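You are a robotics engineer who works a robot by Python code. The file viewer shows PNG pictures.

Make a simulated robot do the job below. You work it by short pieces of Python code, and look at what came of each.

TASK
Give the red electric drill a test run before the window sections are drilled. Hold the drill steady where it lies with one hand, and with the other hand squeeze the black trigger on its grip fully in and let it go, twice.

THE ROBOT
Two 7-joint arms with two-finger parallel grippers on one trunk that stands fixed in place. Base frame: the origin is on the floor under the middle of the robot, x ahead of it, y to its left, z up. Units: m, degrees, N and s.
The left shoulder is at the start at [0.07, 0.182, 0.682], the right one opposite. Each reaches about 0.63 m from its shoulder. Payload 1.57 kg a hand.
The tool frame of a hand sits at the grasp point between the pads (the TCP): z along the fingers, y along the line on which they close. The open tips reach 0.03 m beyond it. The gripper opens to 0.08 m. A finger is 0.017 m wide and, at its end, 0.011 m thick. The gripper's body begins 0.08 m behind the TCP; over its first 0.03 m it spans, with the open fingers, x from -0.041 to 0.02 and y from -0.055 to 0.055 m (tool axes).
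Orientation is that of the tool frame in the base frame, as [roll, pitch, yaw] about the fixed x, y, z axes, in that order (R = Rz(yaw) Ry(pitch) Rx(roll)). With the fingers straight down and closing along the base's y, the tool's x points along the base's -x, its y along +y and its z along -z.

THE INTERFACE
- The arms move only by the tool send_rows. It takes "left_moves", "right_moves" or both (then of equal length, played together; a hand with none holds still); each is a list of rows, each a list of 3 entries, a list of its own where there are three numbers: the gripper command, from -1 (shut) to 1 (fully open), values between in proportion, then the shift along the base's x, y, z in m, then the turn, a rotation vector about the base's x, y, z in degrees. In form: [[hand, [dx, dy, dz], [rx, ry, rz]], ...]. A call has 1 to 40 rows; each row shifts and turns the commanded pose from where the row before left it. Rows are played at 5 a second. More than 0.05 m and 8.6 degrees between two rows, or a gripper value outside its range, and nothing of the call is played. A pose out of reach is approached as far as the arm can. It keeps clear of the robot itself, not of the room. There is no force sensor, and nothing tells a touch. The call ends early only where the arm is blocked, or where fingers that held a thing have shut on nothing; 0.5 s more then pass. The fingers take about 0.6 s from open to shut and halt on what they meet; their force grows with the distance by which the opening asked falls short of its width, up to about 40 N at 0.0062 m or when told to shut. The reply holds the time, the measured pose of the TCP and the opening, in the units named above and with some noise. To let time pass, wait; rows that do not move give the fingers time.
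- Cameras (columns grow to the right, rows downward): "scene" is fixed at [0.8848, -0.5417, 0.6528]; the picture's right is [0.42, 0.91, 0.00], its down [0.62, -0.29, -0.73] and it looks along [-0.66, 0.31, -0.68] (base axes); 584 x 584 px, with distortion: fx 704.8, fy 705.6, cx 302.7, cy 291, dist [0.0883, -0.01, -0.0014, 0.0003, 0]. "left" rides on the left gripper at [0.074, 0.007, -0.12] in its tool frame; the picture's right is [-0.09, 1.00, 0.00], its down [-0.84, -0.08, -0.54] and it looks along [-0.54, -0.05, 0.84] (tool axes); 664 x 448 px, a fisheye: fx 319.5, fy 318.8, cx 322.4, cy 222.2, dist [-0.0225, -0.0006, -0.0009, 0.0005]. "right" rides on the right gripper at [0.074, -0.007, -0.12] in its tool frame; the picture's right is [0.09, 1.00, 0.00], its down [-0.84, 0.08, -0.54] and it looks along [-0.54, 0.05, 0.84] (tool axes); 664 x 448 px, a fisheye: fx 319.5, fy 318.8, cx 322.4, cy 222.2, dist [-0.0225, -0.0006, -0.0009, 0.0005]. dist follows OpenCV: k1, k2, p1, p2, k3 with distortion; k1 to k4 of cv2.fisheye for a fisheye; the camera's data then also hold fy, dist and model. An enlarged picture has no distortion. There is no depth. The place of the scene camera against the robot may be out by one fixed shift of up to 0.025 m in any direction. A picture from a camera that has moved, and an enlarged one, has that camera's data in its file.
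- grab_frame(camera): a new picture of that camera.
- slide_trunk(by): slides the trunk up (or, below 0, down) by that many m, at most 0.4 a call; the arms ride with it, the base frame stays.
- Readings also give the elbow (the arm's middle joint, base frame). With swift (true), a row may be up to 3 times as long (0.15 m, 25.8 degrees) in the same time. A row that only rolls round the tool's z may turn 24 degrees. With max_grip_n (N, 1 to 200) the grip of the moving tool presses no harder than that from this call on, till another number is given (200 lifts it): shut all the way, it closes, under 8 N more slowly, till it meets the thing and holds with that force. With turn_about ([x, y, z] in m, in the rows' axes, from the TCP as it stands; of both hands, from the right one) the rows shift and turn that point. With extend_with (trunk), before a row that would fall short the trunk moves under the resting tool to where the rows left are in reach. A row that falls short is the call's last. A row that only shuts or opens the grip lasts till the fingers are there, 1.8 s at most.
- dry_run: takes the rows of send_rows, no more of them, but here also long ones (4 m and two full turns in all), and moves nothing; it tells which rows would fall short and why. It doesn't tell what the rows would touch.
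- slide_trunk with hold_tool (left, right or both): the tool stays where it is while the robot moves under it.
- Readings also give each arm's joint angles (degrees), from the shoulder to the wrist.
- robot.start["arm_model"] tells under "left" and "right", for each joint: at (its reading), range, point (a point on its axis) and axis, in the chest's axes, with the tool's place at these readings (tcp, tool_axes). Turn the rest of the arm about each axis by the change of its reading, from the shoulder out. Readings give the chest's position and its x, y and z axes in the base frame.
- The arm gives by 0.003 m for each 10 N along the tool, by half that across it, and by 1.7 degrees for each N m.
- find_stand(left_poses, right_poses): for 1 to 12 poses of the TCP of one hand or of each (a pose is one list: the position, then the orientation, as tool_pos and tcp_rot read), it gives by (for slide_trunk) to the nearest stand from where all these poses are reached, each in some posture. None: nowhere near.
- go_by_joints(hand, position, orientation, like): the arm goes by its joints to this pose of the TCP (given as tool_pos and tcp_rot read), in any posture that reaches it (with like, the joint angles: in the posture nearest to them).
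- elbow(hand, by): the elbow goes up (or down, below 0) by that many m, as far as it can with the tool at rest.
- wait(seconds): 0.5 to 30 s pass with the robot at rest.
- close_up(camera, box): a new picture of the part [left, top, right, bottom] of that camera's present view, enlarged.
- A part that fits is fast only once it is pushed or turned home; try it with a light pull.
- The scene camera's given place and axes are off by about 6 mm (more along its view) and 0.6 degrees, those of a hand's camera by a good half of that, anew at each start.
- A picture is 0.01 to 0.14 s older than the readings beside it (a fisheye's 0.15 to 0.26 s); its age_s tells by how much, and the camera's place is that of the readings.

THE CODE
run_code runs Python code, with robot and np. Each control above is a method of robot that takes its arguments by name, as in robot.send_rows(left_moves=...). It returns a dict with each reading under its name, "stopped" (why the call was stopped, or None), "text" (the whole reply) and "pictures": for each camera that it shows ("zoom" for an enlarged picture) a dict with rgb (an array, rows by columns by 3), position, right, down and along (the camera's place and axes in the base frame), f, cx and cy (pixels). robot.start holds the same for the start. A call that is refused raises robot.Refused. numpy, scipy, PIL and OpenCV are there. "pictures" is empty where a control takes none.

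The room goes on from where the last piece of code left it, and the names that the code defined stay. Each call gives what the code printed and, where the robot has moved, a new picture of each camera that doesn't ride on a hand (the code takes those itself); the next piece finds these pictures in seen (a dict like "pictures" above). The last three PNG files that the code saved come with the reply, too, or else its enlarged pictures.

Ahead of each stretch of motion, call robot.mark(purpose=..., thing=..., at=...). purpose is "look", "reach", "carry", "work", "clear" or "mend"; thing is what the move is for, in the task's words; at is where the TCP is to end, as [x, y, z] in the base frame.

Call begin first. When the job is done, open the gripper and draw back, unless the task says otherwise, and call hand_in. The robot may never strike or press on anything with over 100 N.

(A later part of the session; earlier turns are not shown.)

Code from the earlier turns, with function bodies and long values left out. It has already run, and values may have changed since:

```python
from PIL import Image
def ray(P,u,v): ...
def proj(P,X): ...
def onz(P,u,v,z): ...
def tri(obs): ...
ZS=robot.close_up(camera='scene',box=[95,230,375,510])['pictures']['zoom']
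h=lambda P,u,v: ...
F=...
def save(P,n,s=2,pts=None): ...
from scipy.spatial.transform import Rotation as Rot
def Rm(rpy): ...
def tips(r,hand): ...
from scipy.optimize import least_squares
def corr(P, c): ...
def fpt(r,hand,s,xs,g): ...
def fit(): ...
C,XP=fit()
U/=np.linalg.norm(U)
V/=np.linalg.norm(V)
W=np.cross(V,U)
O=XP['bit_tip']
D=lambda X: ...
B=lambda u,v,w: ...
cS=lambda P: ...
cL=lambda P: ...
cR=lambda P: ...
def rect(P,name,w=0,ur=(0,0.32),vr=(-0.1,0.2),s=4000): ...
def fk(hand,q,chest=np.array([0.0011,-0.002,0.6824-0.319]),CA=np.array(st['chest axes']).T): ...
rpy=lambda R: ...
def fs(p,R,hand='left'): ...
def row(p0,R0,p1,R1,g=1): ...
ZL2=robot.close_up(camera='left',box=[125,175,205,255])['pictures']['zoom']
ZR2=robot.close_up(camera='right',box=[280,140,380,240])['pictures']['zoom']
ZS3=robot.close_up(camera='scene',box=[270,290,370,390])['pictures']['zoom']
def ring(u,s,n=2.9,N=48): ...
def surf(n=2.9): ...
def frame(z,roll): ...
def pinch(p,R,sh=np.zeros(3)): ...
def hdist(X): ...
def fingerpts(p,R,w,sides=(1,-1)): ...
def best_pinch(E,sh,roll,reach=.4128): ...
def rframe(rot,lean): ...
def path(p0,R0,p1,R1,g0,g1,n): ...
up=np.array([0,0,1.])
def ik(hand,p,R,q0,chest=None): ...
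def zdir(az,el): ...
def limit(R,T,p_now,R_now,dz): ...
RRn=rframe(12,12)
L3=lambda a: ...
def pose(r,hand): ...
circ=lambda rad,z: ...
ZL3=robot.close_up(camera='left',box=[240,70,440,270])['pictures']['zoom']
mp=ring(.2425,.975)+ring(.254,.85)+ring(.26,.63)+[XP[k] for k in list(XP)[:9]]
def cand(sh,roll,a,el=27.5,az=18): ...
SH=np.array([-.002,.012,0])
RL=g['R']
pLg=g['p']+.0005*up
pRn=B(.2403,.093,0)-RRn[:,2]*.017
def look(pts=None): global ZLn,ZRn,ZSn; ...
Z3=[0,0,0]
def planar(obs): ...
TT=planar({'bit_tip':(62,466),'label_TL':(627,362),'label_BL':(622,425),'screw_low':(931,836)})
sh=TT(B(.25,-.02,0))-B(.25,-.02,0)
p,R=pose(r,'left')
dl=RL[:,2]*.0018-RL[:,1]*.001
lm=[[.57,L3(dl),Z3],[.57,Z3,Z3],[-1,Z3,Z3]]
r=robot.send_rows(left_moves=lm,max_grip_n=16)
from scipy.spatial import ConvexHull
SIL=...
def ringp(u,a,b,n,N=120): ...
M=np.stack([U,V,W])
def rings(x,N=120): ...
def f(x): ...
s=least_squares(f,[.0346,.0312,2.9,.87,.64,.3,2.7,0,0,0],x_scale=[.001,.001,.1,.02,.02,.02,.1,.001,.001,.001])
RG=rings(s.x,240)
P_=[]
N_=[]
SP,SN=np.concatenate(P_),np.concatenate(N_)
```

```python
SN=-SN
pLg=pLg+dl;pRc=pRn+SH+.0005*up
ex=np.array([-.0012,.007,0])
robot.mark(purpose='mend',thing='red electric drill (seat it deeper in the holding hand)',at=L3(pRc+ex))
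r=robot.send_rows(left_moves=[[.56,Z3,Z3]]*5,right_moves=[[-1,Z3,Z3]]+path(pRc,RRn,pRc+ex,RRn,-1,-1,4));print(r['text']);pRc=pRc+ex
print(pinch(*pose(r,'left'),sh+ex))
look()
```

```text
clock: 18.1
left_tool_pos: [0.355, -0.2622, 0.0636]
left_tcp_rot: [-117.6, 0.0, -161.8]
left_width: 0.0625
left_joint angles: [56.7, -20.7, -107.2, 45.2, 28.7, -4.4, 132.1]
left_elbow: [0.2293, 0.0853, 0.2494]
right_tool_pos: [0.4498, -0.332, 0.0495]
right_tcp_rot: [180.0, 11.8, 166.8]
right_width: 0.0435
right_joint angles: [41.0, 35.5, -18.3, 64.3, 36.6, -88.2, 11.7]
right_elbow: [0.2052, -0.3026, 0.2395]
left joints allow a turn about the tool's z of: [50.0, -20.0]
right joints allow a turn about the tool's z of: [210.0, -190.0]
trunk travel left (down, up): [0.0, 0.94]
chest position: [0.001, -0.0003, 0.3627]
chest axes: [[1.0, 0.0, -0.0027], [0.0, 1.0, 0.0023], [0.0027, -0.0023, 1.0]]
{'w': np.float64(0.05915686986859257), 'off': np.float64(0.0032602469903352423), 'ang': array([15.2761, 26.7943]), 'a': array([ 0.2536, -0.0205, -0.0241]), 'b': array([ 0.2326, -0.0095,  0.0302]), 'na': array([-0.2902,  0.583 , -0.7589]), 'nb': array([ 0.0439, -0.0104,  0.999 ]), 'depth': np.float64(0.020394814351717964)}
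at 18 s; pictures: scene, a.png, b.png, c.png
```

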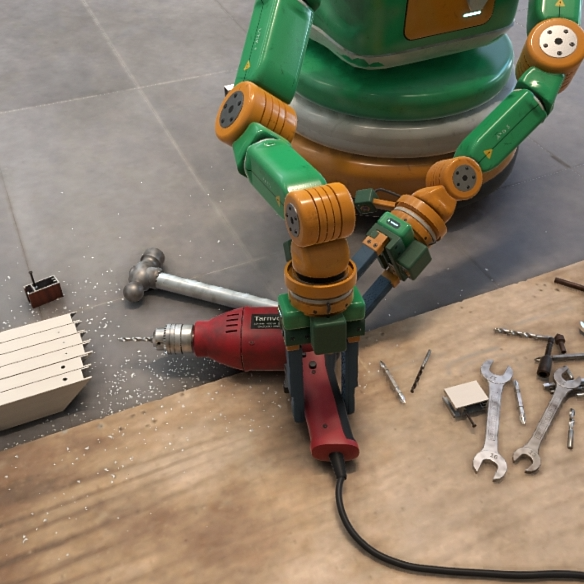

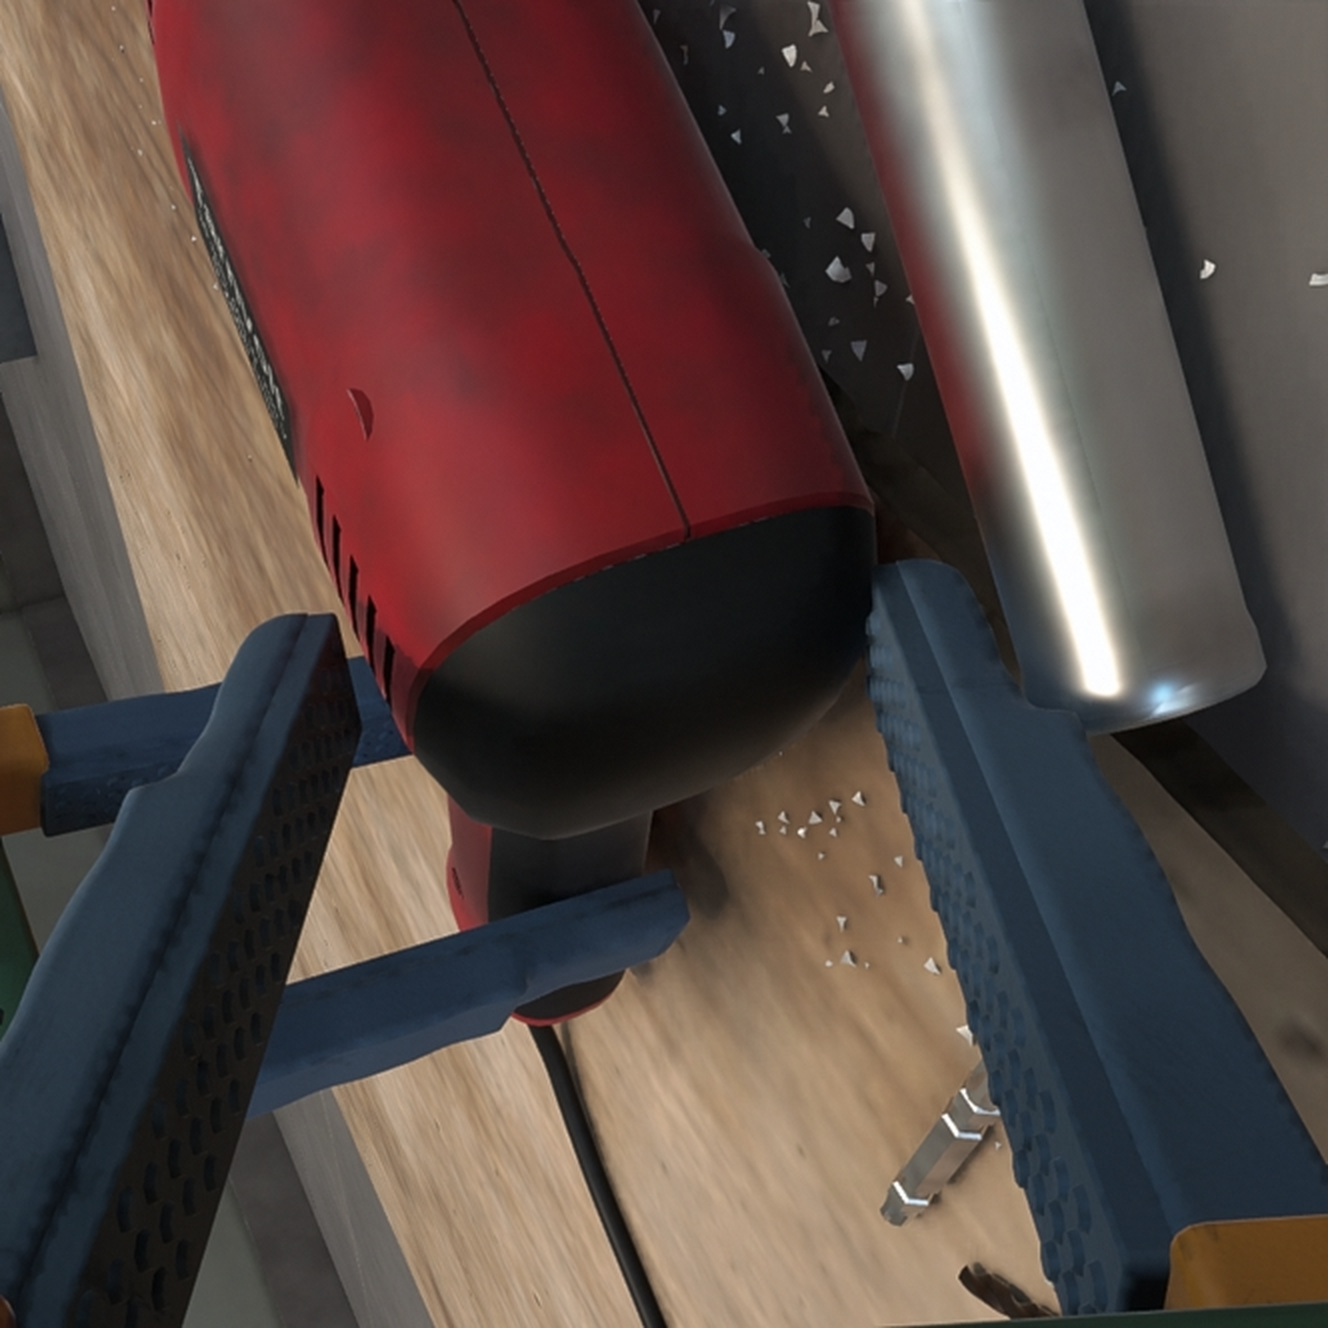

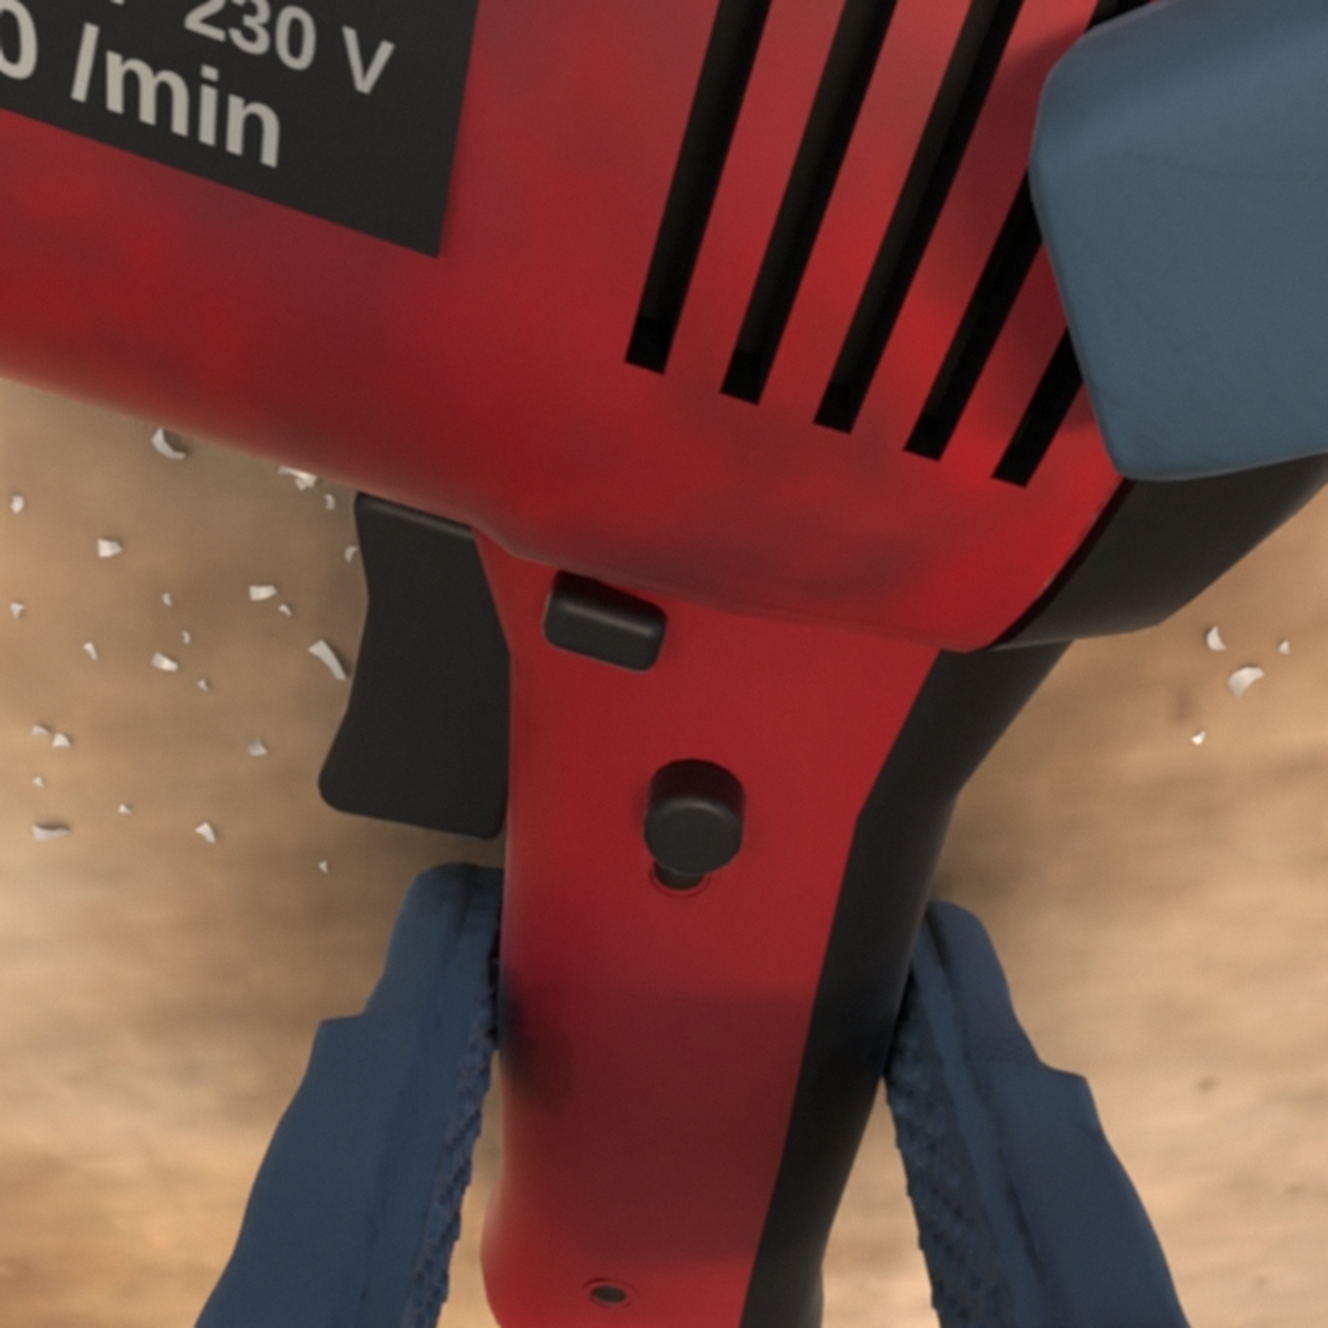

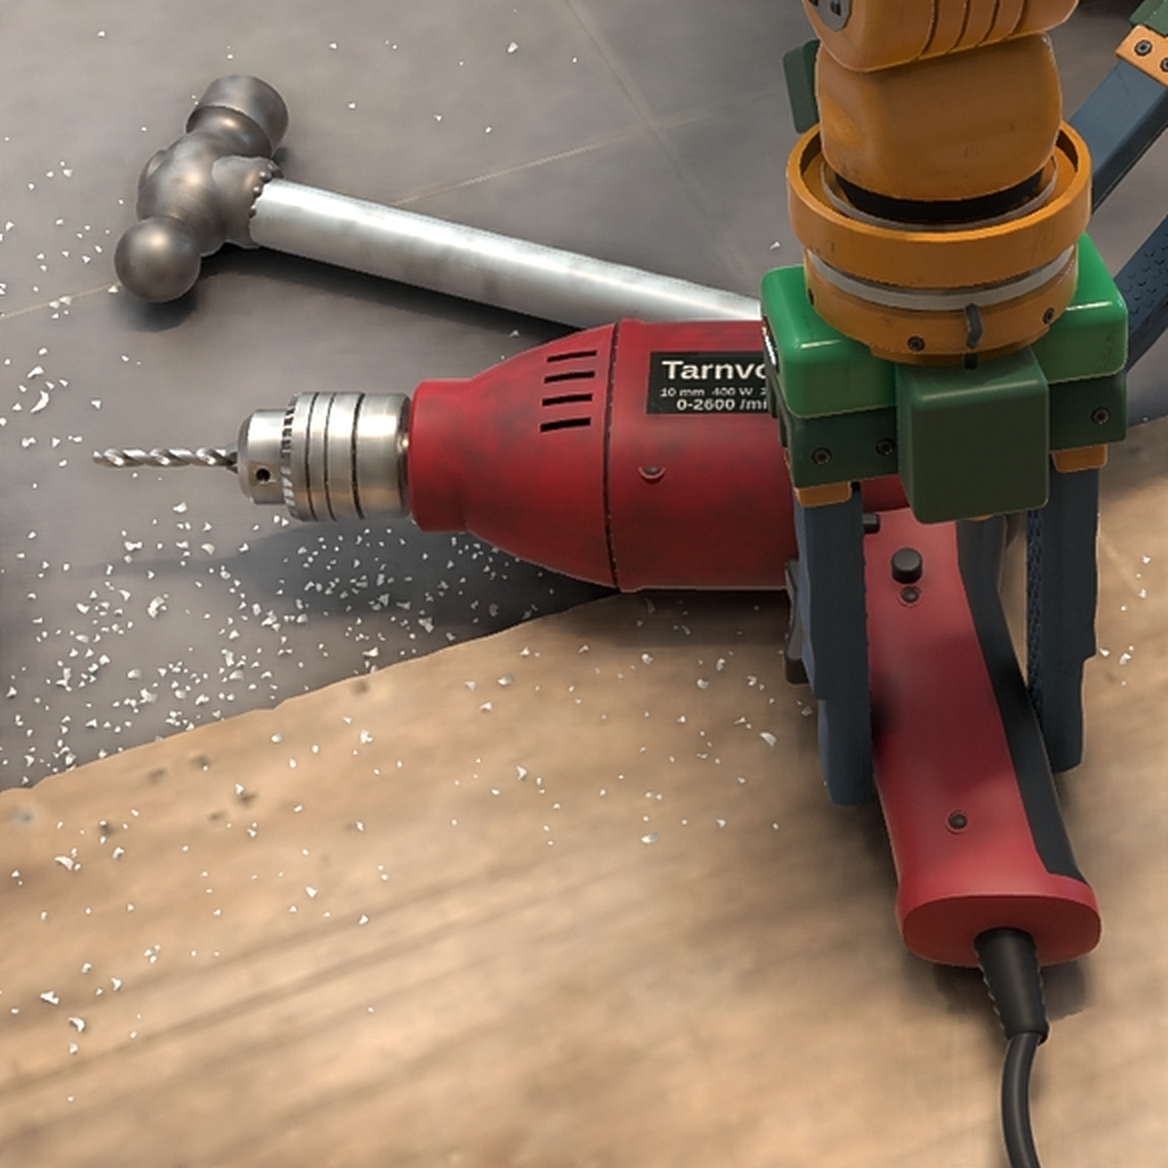

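```python
TT=planar({'bit_tip':(94,458),'label_TL':(651,351),'label_BL':(647,414),'screw_low':(957,821)})
dl=RL[:,1]*.0028
lm=[[-1,L3(dl),Z3],[-1,Z3,Z3],[-1,Z3,Z3]]
print(robot.dry_run(left_moves=lm)['text'])
robot.mark(purpose='reach',thing='red electric drill (hold it steady)',at=L3(pLg+dl))
r=robot.send_rows(left_moves=lm,max_grip_n=10);print(r['text']);pLg=pLg+dl;print(pLg)
look()
```

```text
shift [-0.0041  0.0182] deg 0.7584839495679223 [-0.8 -1.  -0.2 -0.  -0.1 -0.1  0.9  0.6]
every row is in reach
clock: 19.1
left_tool_pos: [0.3559, -0.2612, 0.0608]
left_tcp_rot: [-117.5, 0.1, -162.0]
left_width: 0.0572
left_joint angles: [56.4, -20.3, -107.1, 45.4, 28.4, -4.2, 131.8]
left_elbow: [0.2297, 0.0847, 0.2472]
right_tool_pos: [0.4499, -0.332, 0.0493]
right_tcp_rot: [-180.0, 11.6, 166.7]
right_width: 0.0435
right_joint angles: [41.2, 35.4, -18.3, 63.9, 36.5, -88.1, 11.7]
right_elbow: [0.2038, -0.3027, 0.2407]
left joints allow a turn about the tool's z of: [90.0, -40.0]
trunk travel left (down, up): [0.0, 0.94]
chest position: [0.0009, -0.0002, 0.3628]
chest axes: [[1.0, 0.0, -0.0025], [0.0, 1.0, 0.002], [0.0025, -0.002, 1.0]]
[ 0.3564 -0.2633  0.061 ]
at 19 s; pictures: scene, a.png, b.png, c.png
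```

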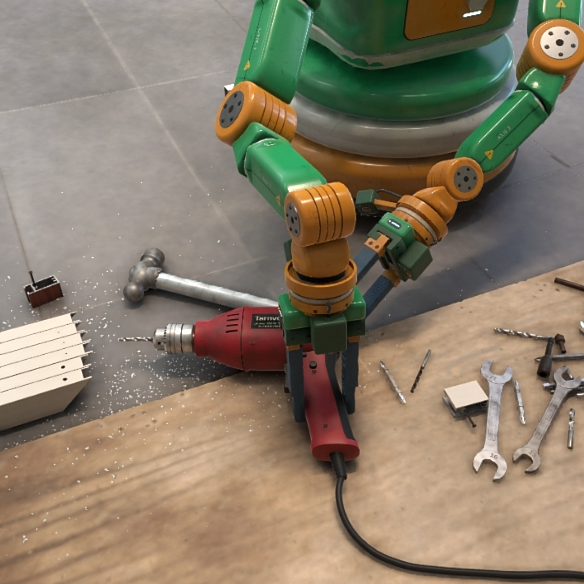

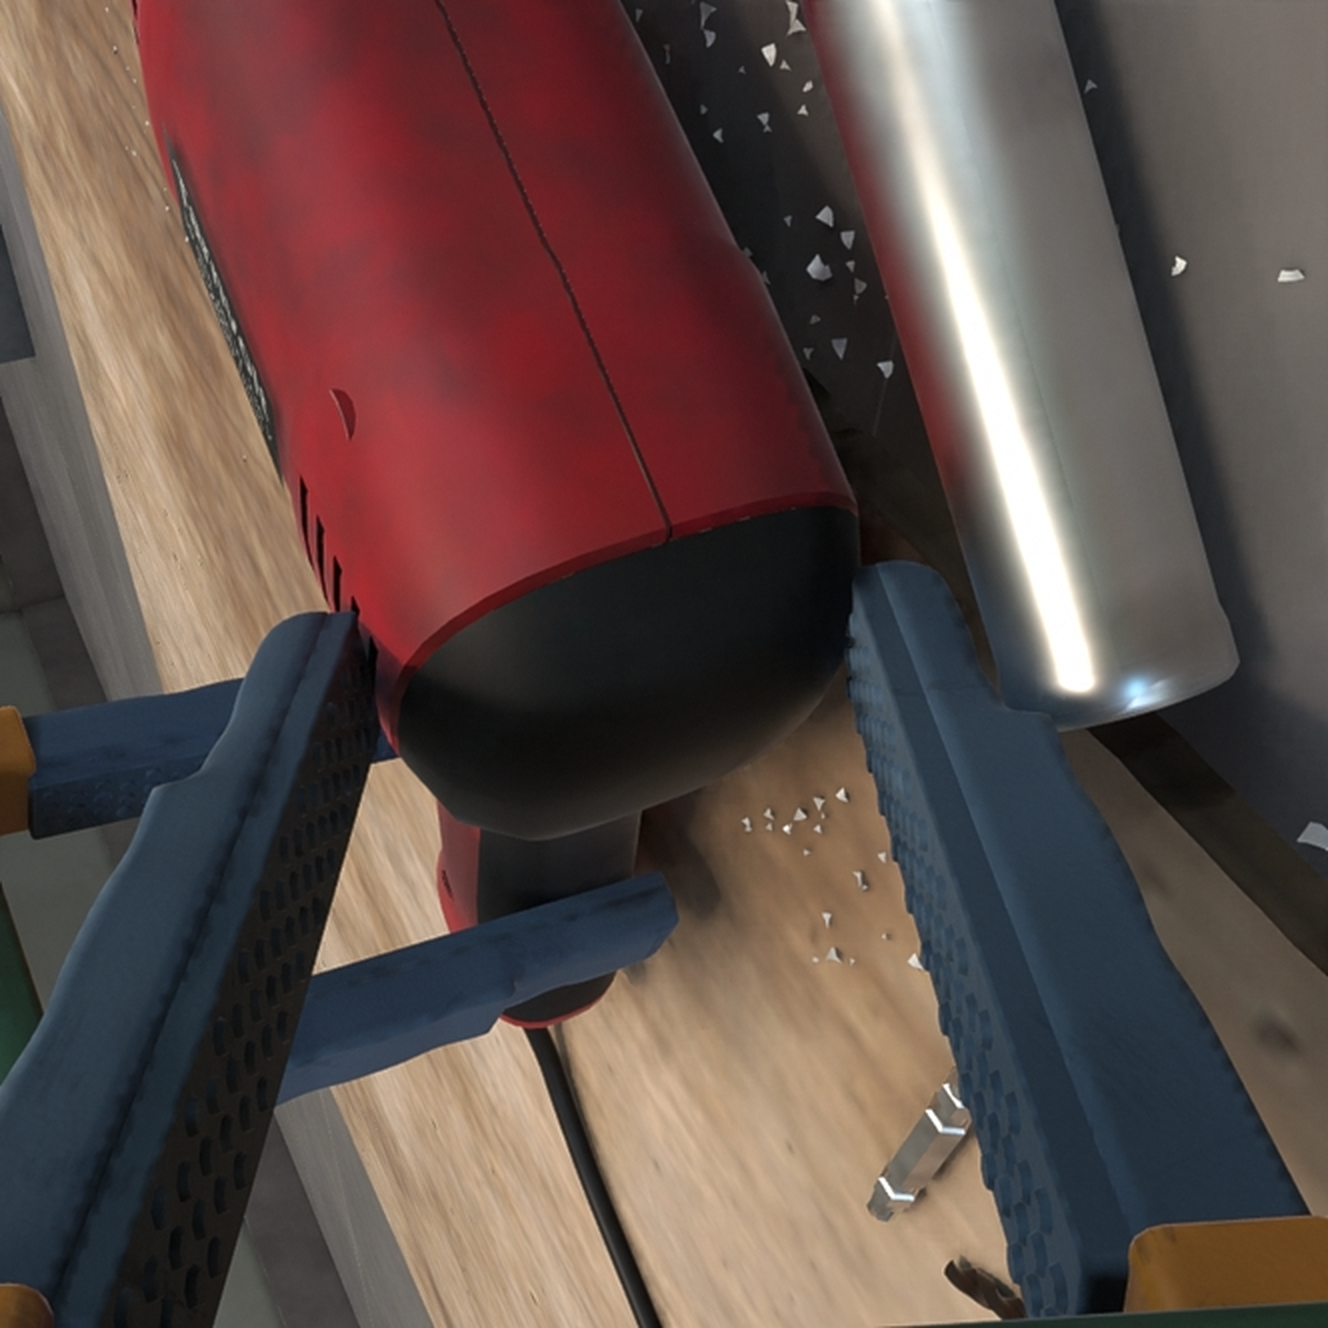

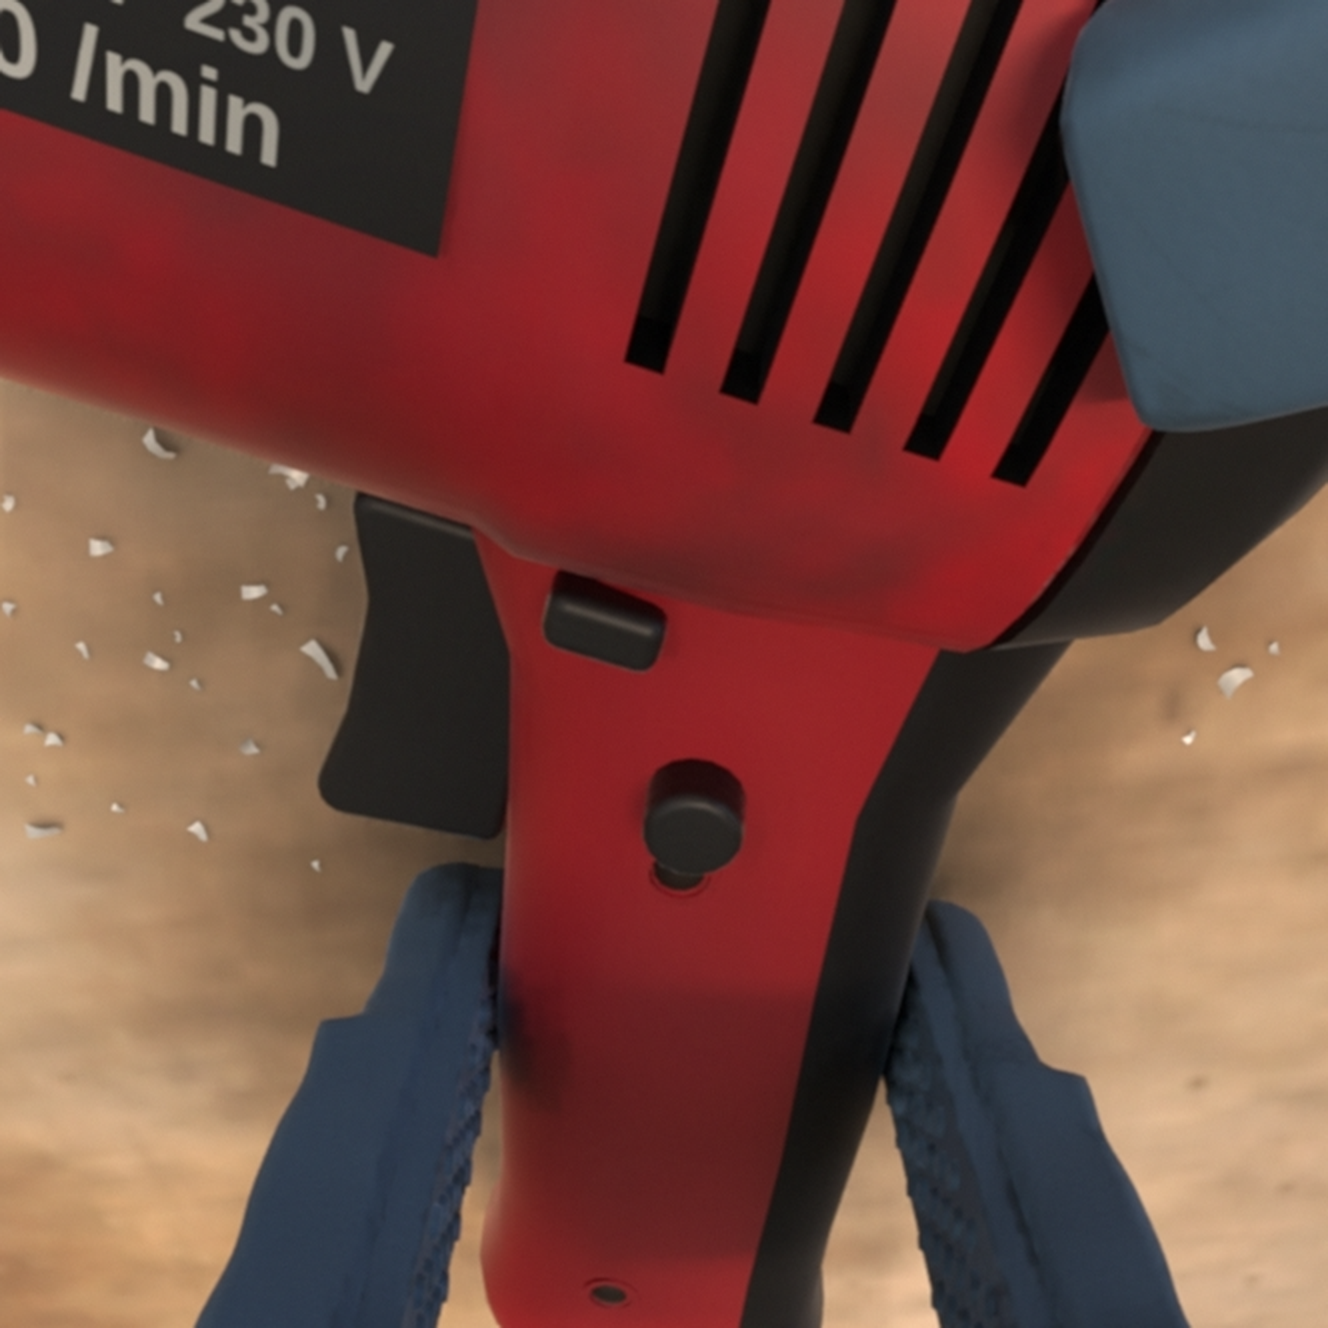

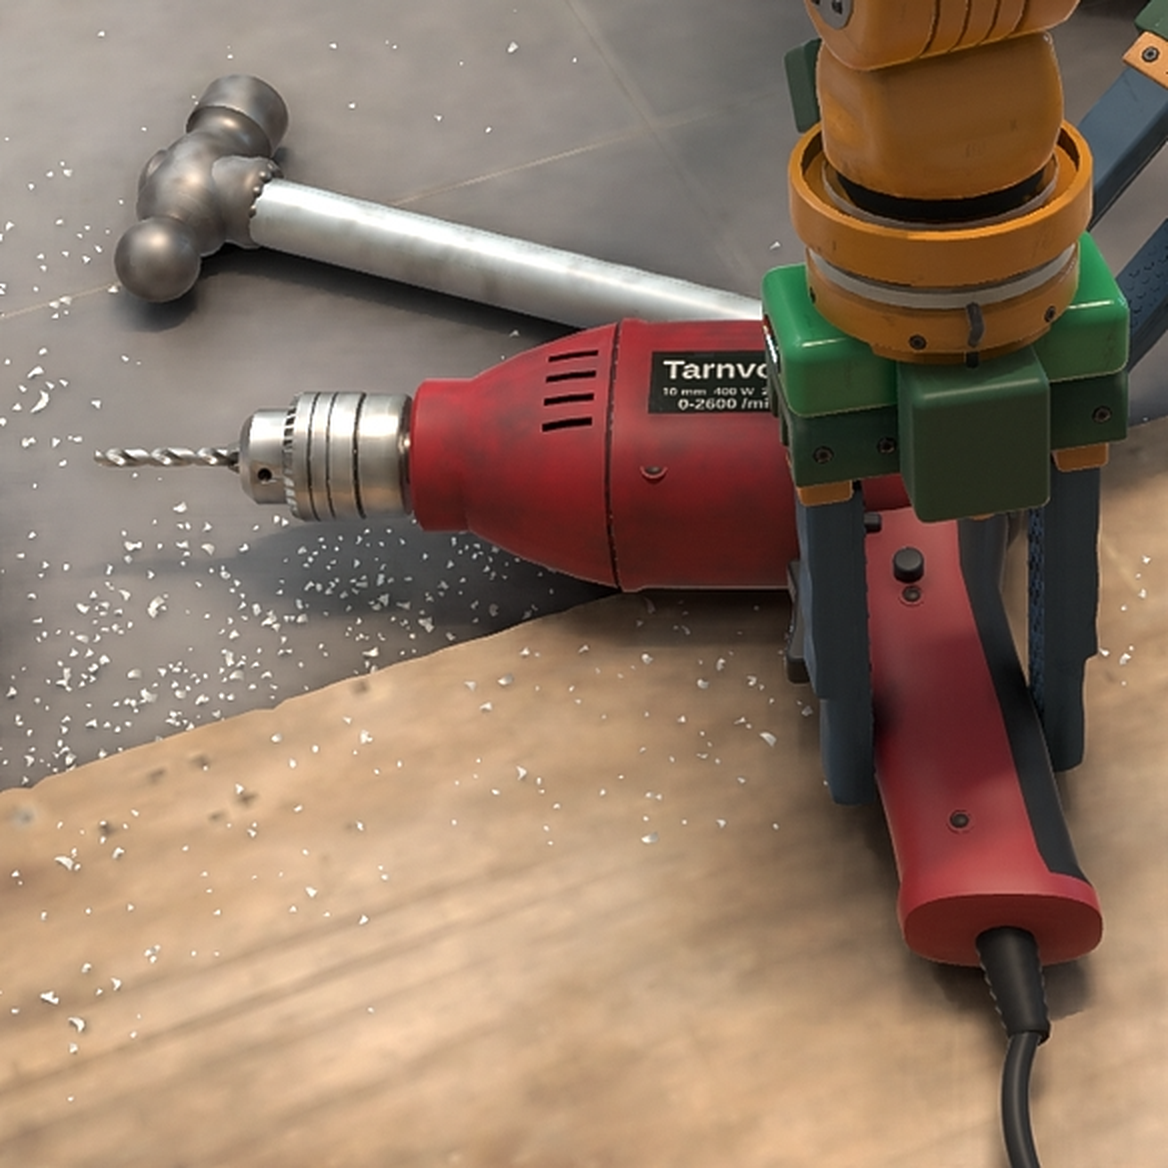

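```python
Rz=Rot.from_euler('z',.7,degrees=True).as_matrix()
cNow=pRc+RRn[:,2]*.017
def rp(u,v,rot,lean):
    R=rframe(rot,lean);return cNow+Rz@(B(u,v,0)-B(.2397,.093,0))-R[:,2]*.017,R
way=[(.2397,.093,12,12),(.2385,.093,11.5,12),(.2345,.092,10,11.5),(.2315,.088,8.5,11),(.2303,.080,7,10.3),(.2303,.070,6,9.6),(.2303,.062,5.5,9.2),(.2303,.059,5.3,9)]
ps=[rp(*w) for w in way]
rm=[[1,Z3,Z3]]+[row(*a,*b,1) for a,b in zip(ps,ps[1:])]
d=robot.dry_run(right_moves=rm)['text'];print(d)
pRt,RRt=ps[-1]
if d.startswith('every'):
    robot.mark(purpose='reach',thing='black trigger',at=L3(pRt))
    r=robot.send_rows(right_moves=rm);print(r['text']);print(pRt,rpy(RRt))
look()
```

```text
every row is in reach
clock: 21.4
left_tool_pos: [0.3563, -0.2611, 0.0608]
left_tcp_rot: [-117.6, 0.0, -161.9]
left_width: 0.0568
left_joint angles: [56.4, -20.3, -107.1, 45.3, 28.5, -4.2, 131.8]
left_elbow: [0.2297, 0.0847, 0.2472]
right_tool_pos: [0.4152, -0.3261, 0.0521]
right_tcp_rot: [-180.0, 8.9, 159.4]
right_width: 0.08
right_joint angles: [33.4, 38.0, -14.8, 77.4, 37.3, -96.1, 23.5]
right_elbow: [0.184, -0.3133, 0.2281]
right joints allow a turn about the tool's z of: [210.0, -210.0]
trunk travel left (down, up): [0.0, 0.94]
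chest position: [0.0008, -0.0002, 0.3628]
chest axes: [[1.0, 0.0, -0.0021], [0.0, 1.0, 0.0019], [0.0021, -0.0019, 1.0]]
[ 0.417  -0.3271  0.0534] [180.0, 9.0, 159.5778454019609]
at 21 s; pictures: scene, a.png, b.png, c.png
```

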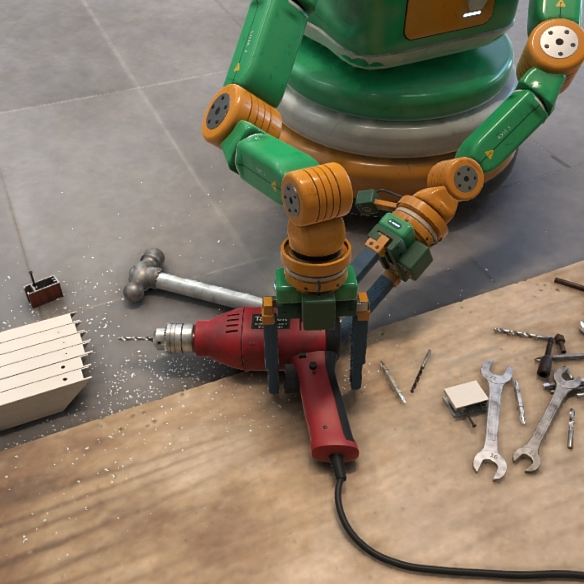

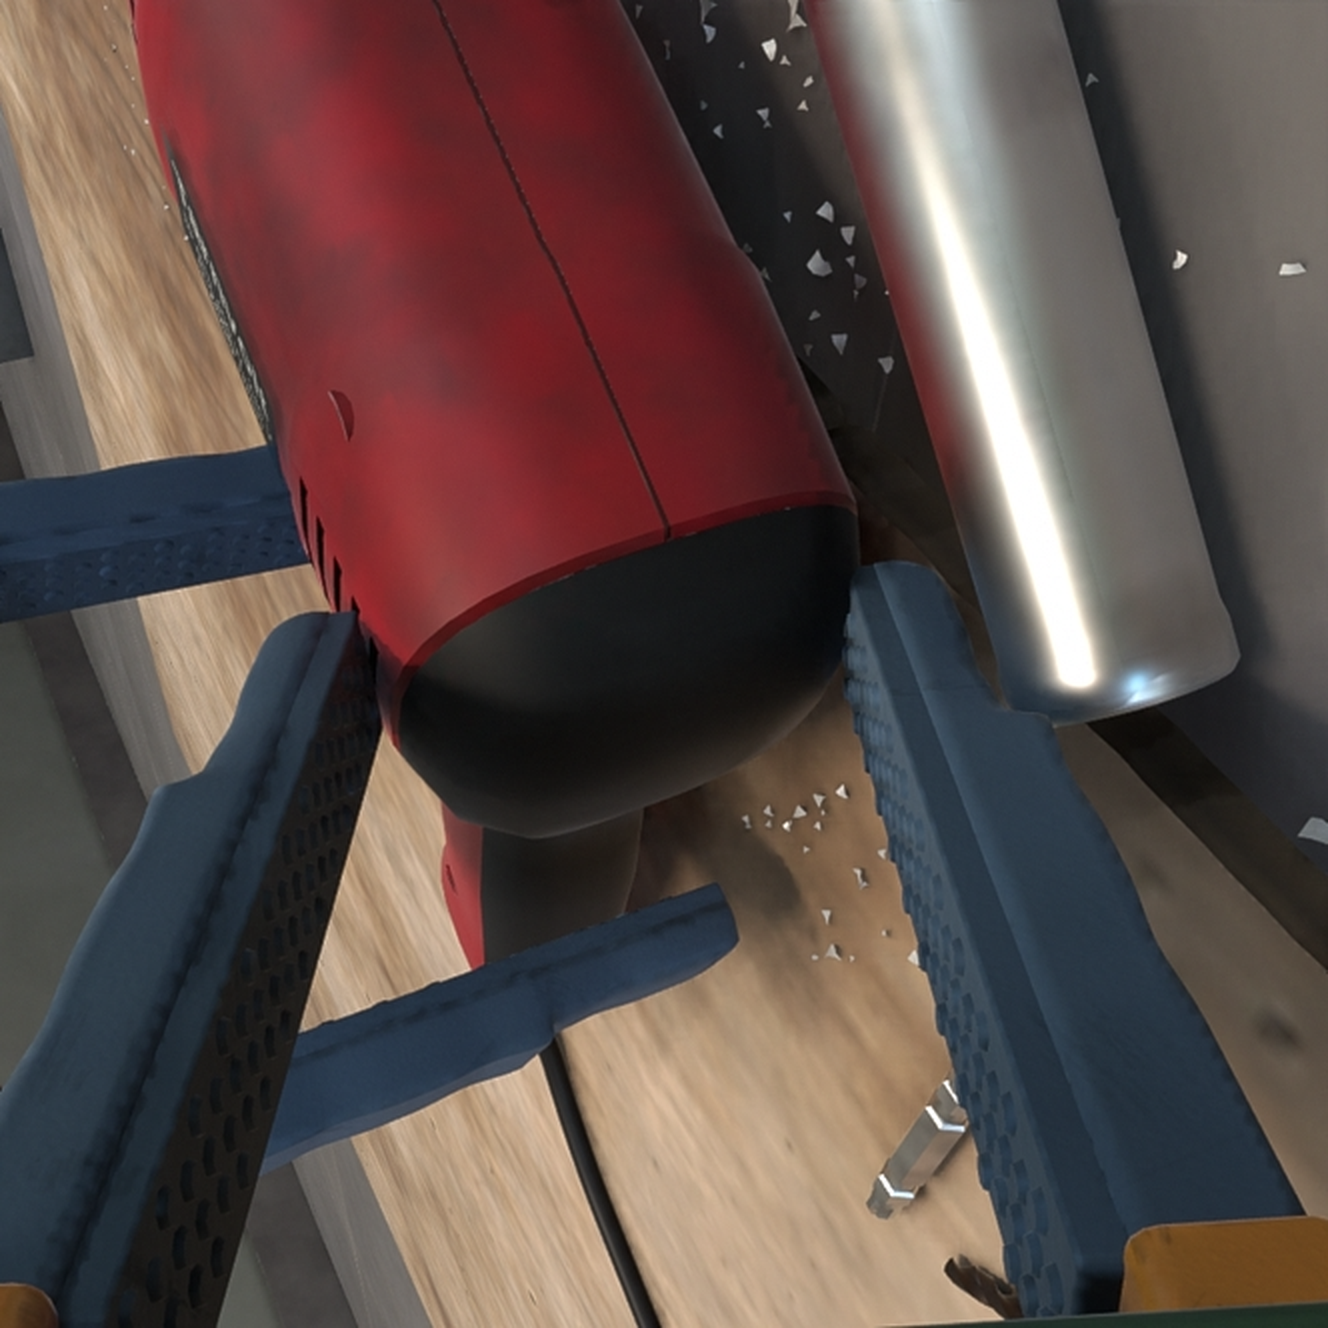

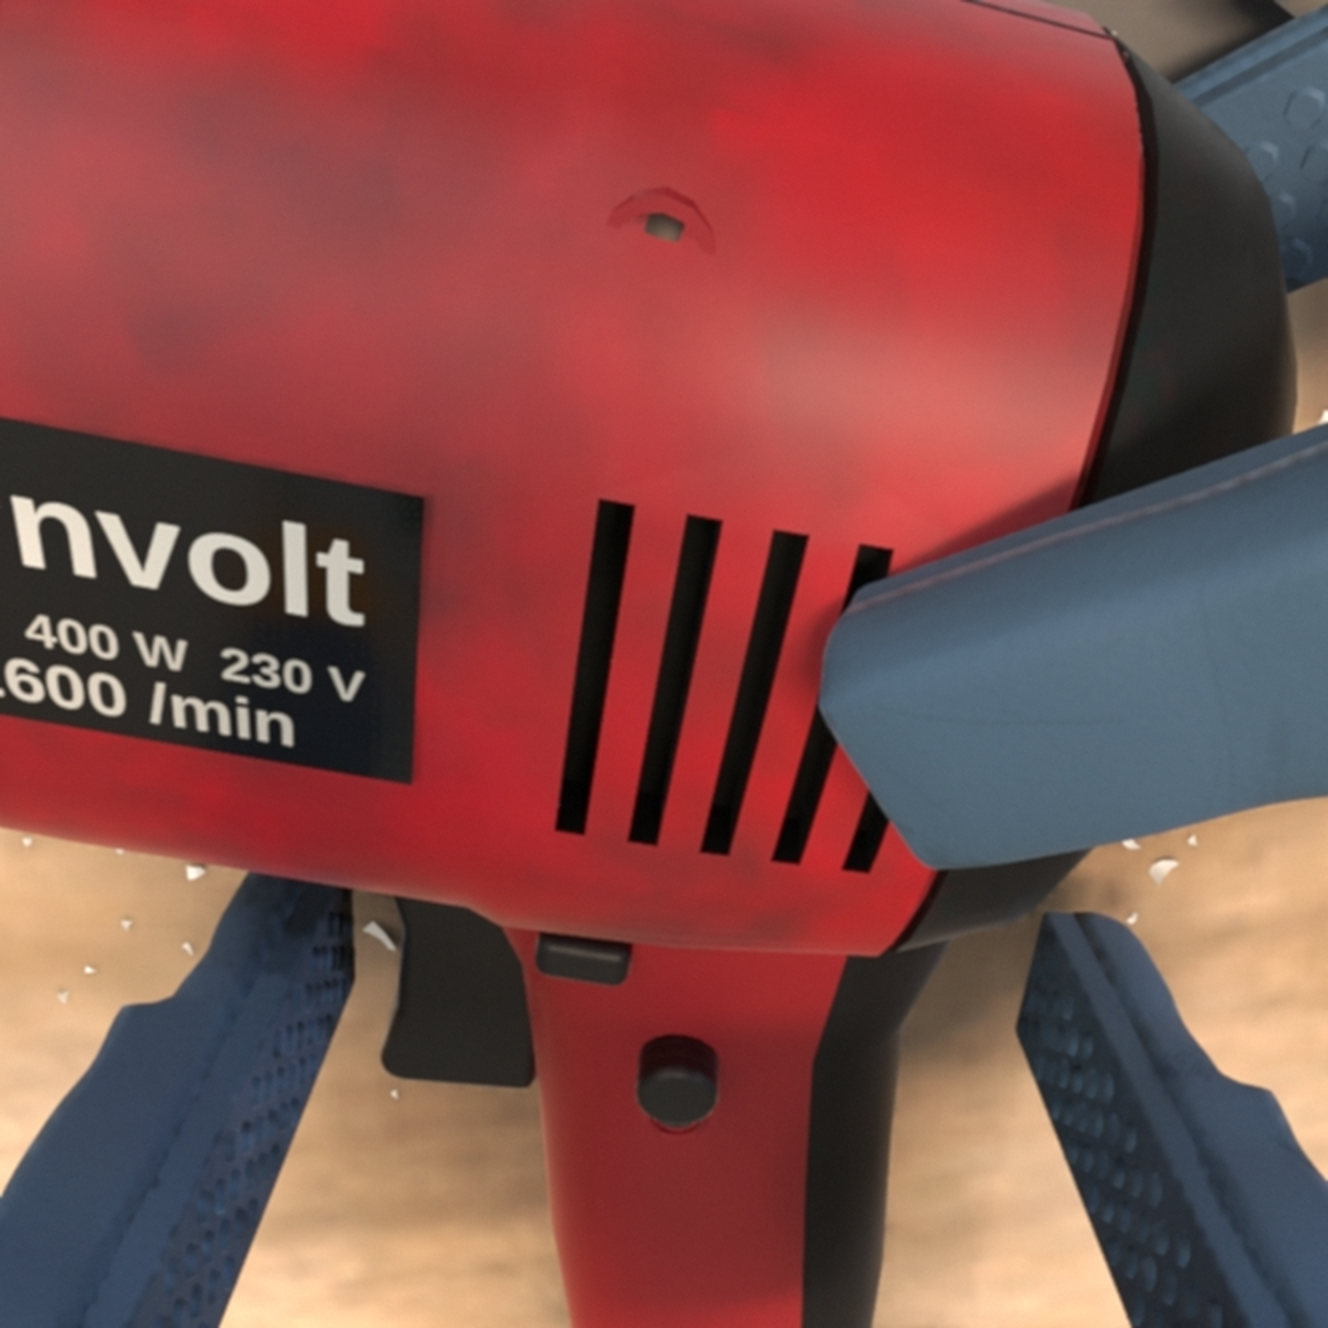

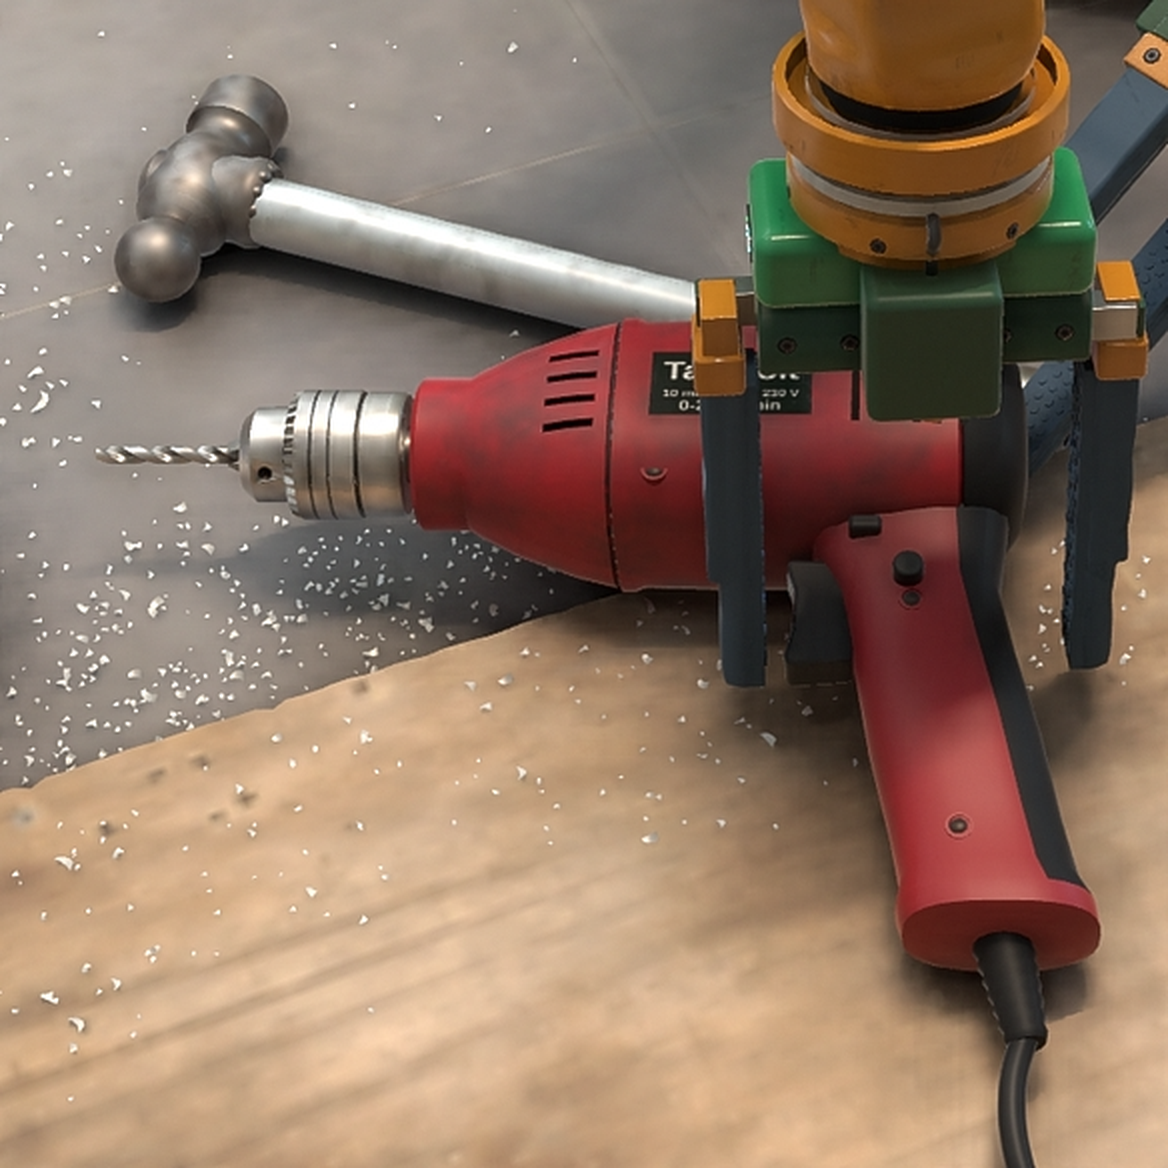

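```python
BX=[110,300,370,410]
def squeeze():
    global r
    robot.mark(purpose='work',thing='black trigger',at=L3(pRt))
    r=robot.send_rows(right_moves=[[-1,Z3,Z3]]*4,max_grip_n=32)
    print('in ',r['clock'],r['stopped'],r['right_width'],r['left_width'],r['right_tool_pos'],r['left_tool_pos'])
    A=robot.close_up(camera='right',box=[250,150,390,290])['pictures']['zoom'];S=robot.close_up(camera='scene',box=BX)['pictures']['zoom']
    r=robot.send_rows(right_moves=[[1,Z3,Z3]]*3)
    print('out',r['clock'],r['stopped'],r['right_width'],r['left_width'],r['right_tool_pos'],r['left_tool_pos'])
    A2=robot.close_up(camera='right',box=[250,150,390,290])['pictures']['zoom'];S2=robot.close_up(camera='scene',box=BX)['pictures']['zoom']
    Image.fromarray(np.hstack([A['rgb'],A2['rgb']])).save('a.png');save(S,'b');save(S2,'c')
    return A,S,A2,S2
Q1=squeeze()
```

```text
in  23.3 None 0.0519 0.0564 [0.4167, -0.3268, 0.0535] [0.3558, -0.261, 0.0609]
out 25.9 None 0.0797 0.0563 [0.4164, -0.3266, 0.0527] [0.3561, -0.2609, 0.061]
at 26 s; pictures: scene, a.png, b.png, c.png
```

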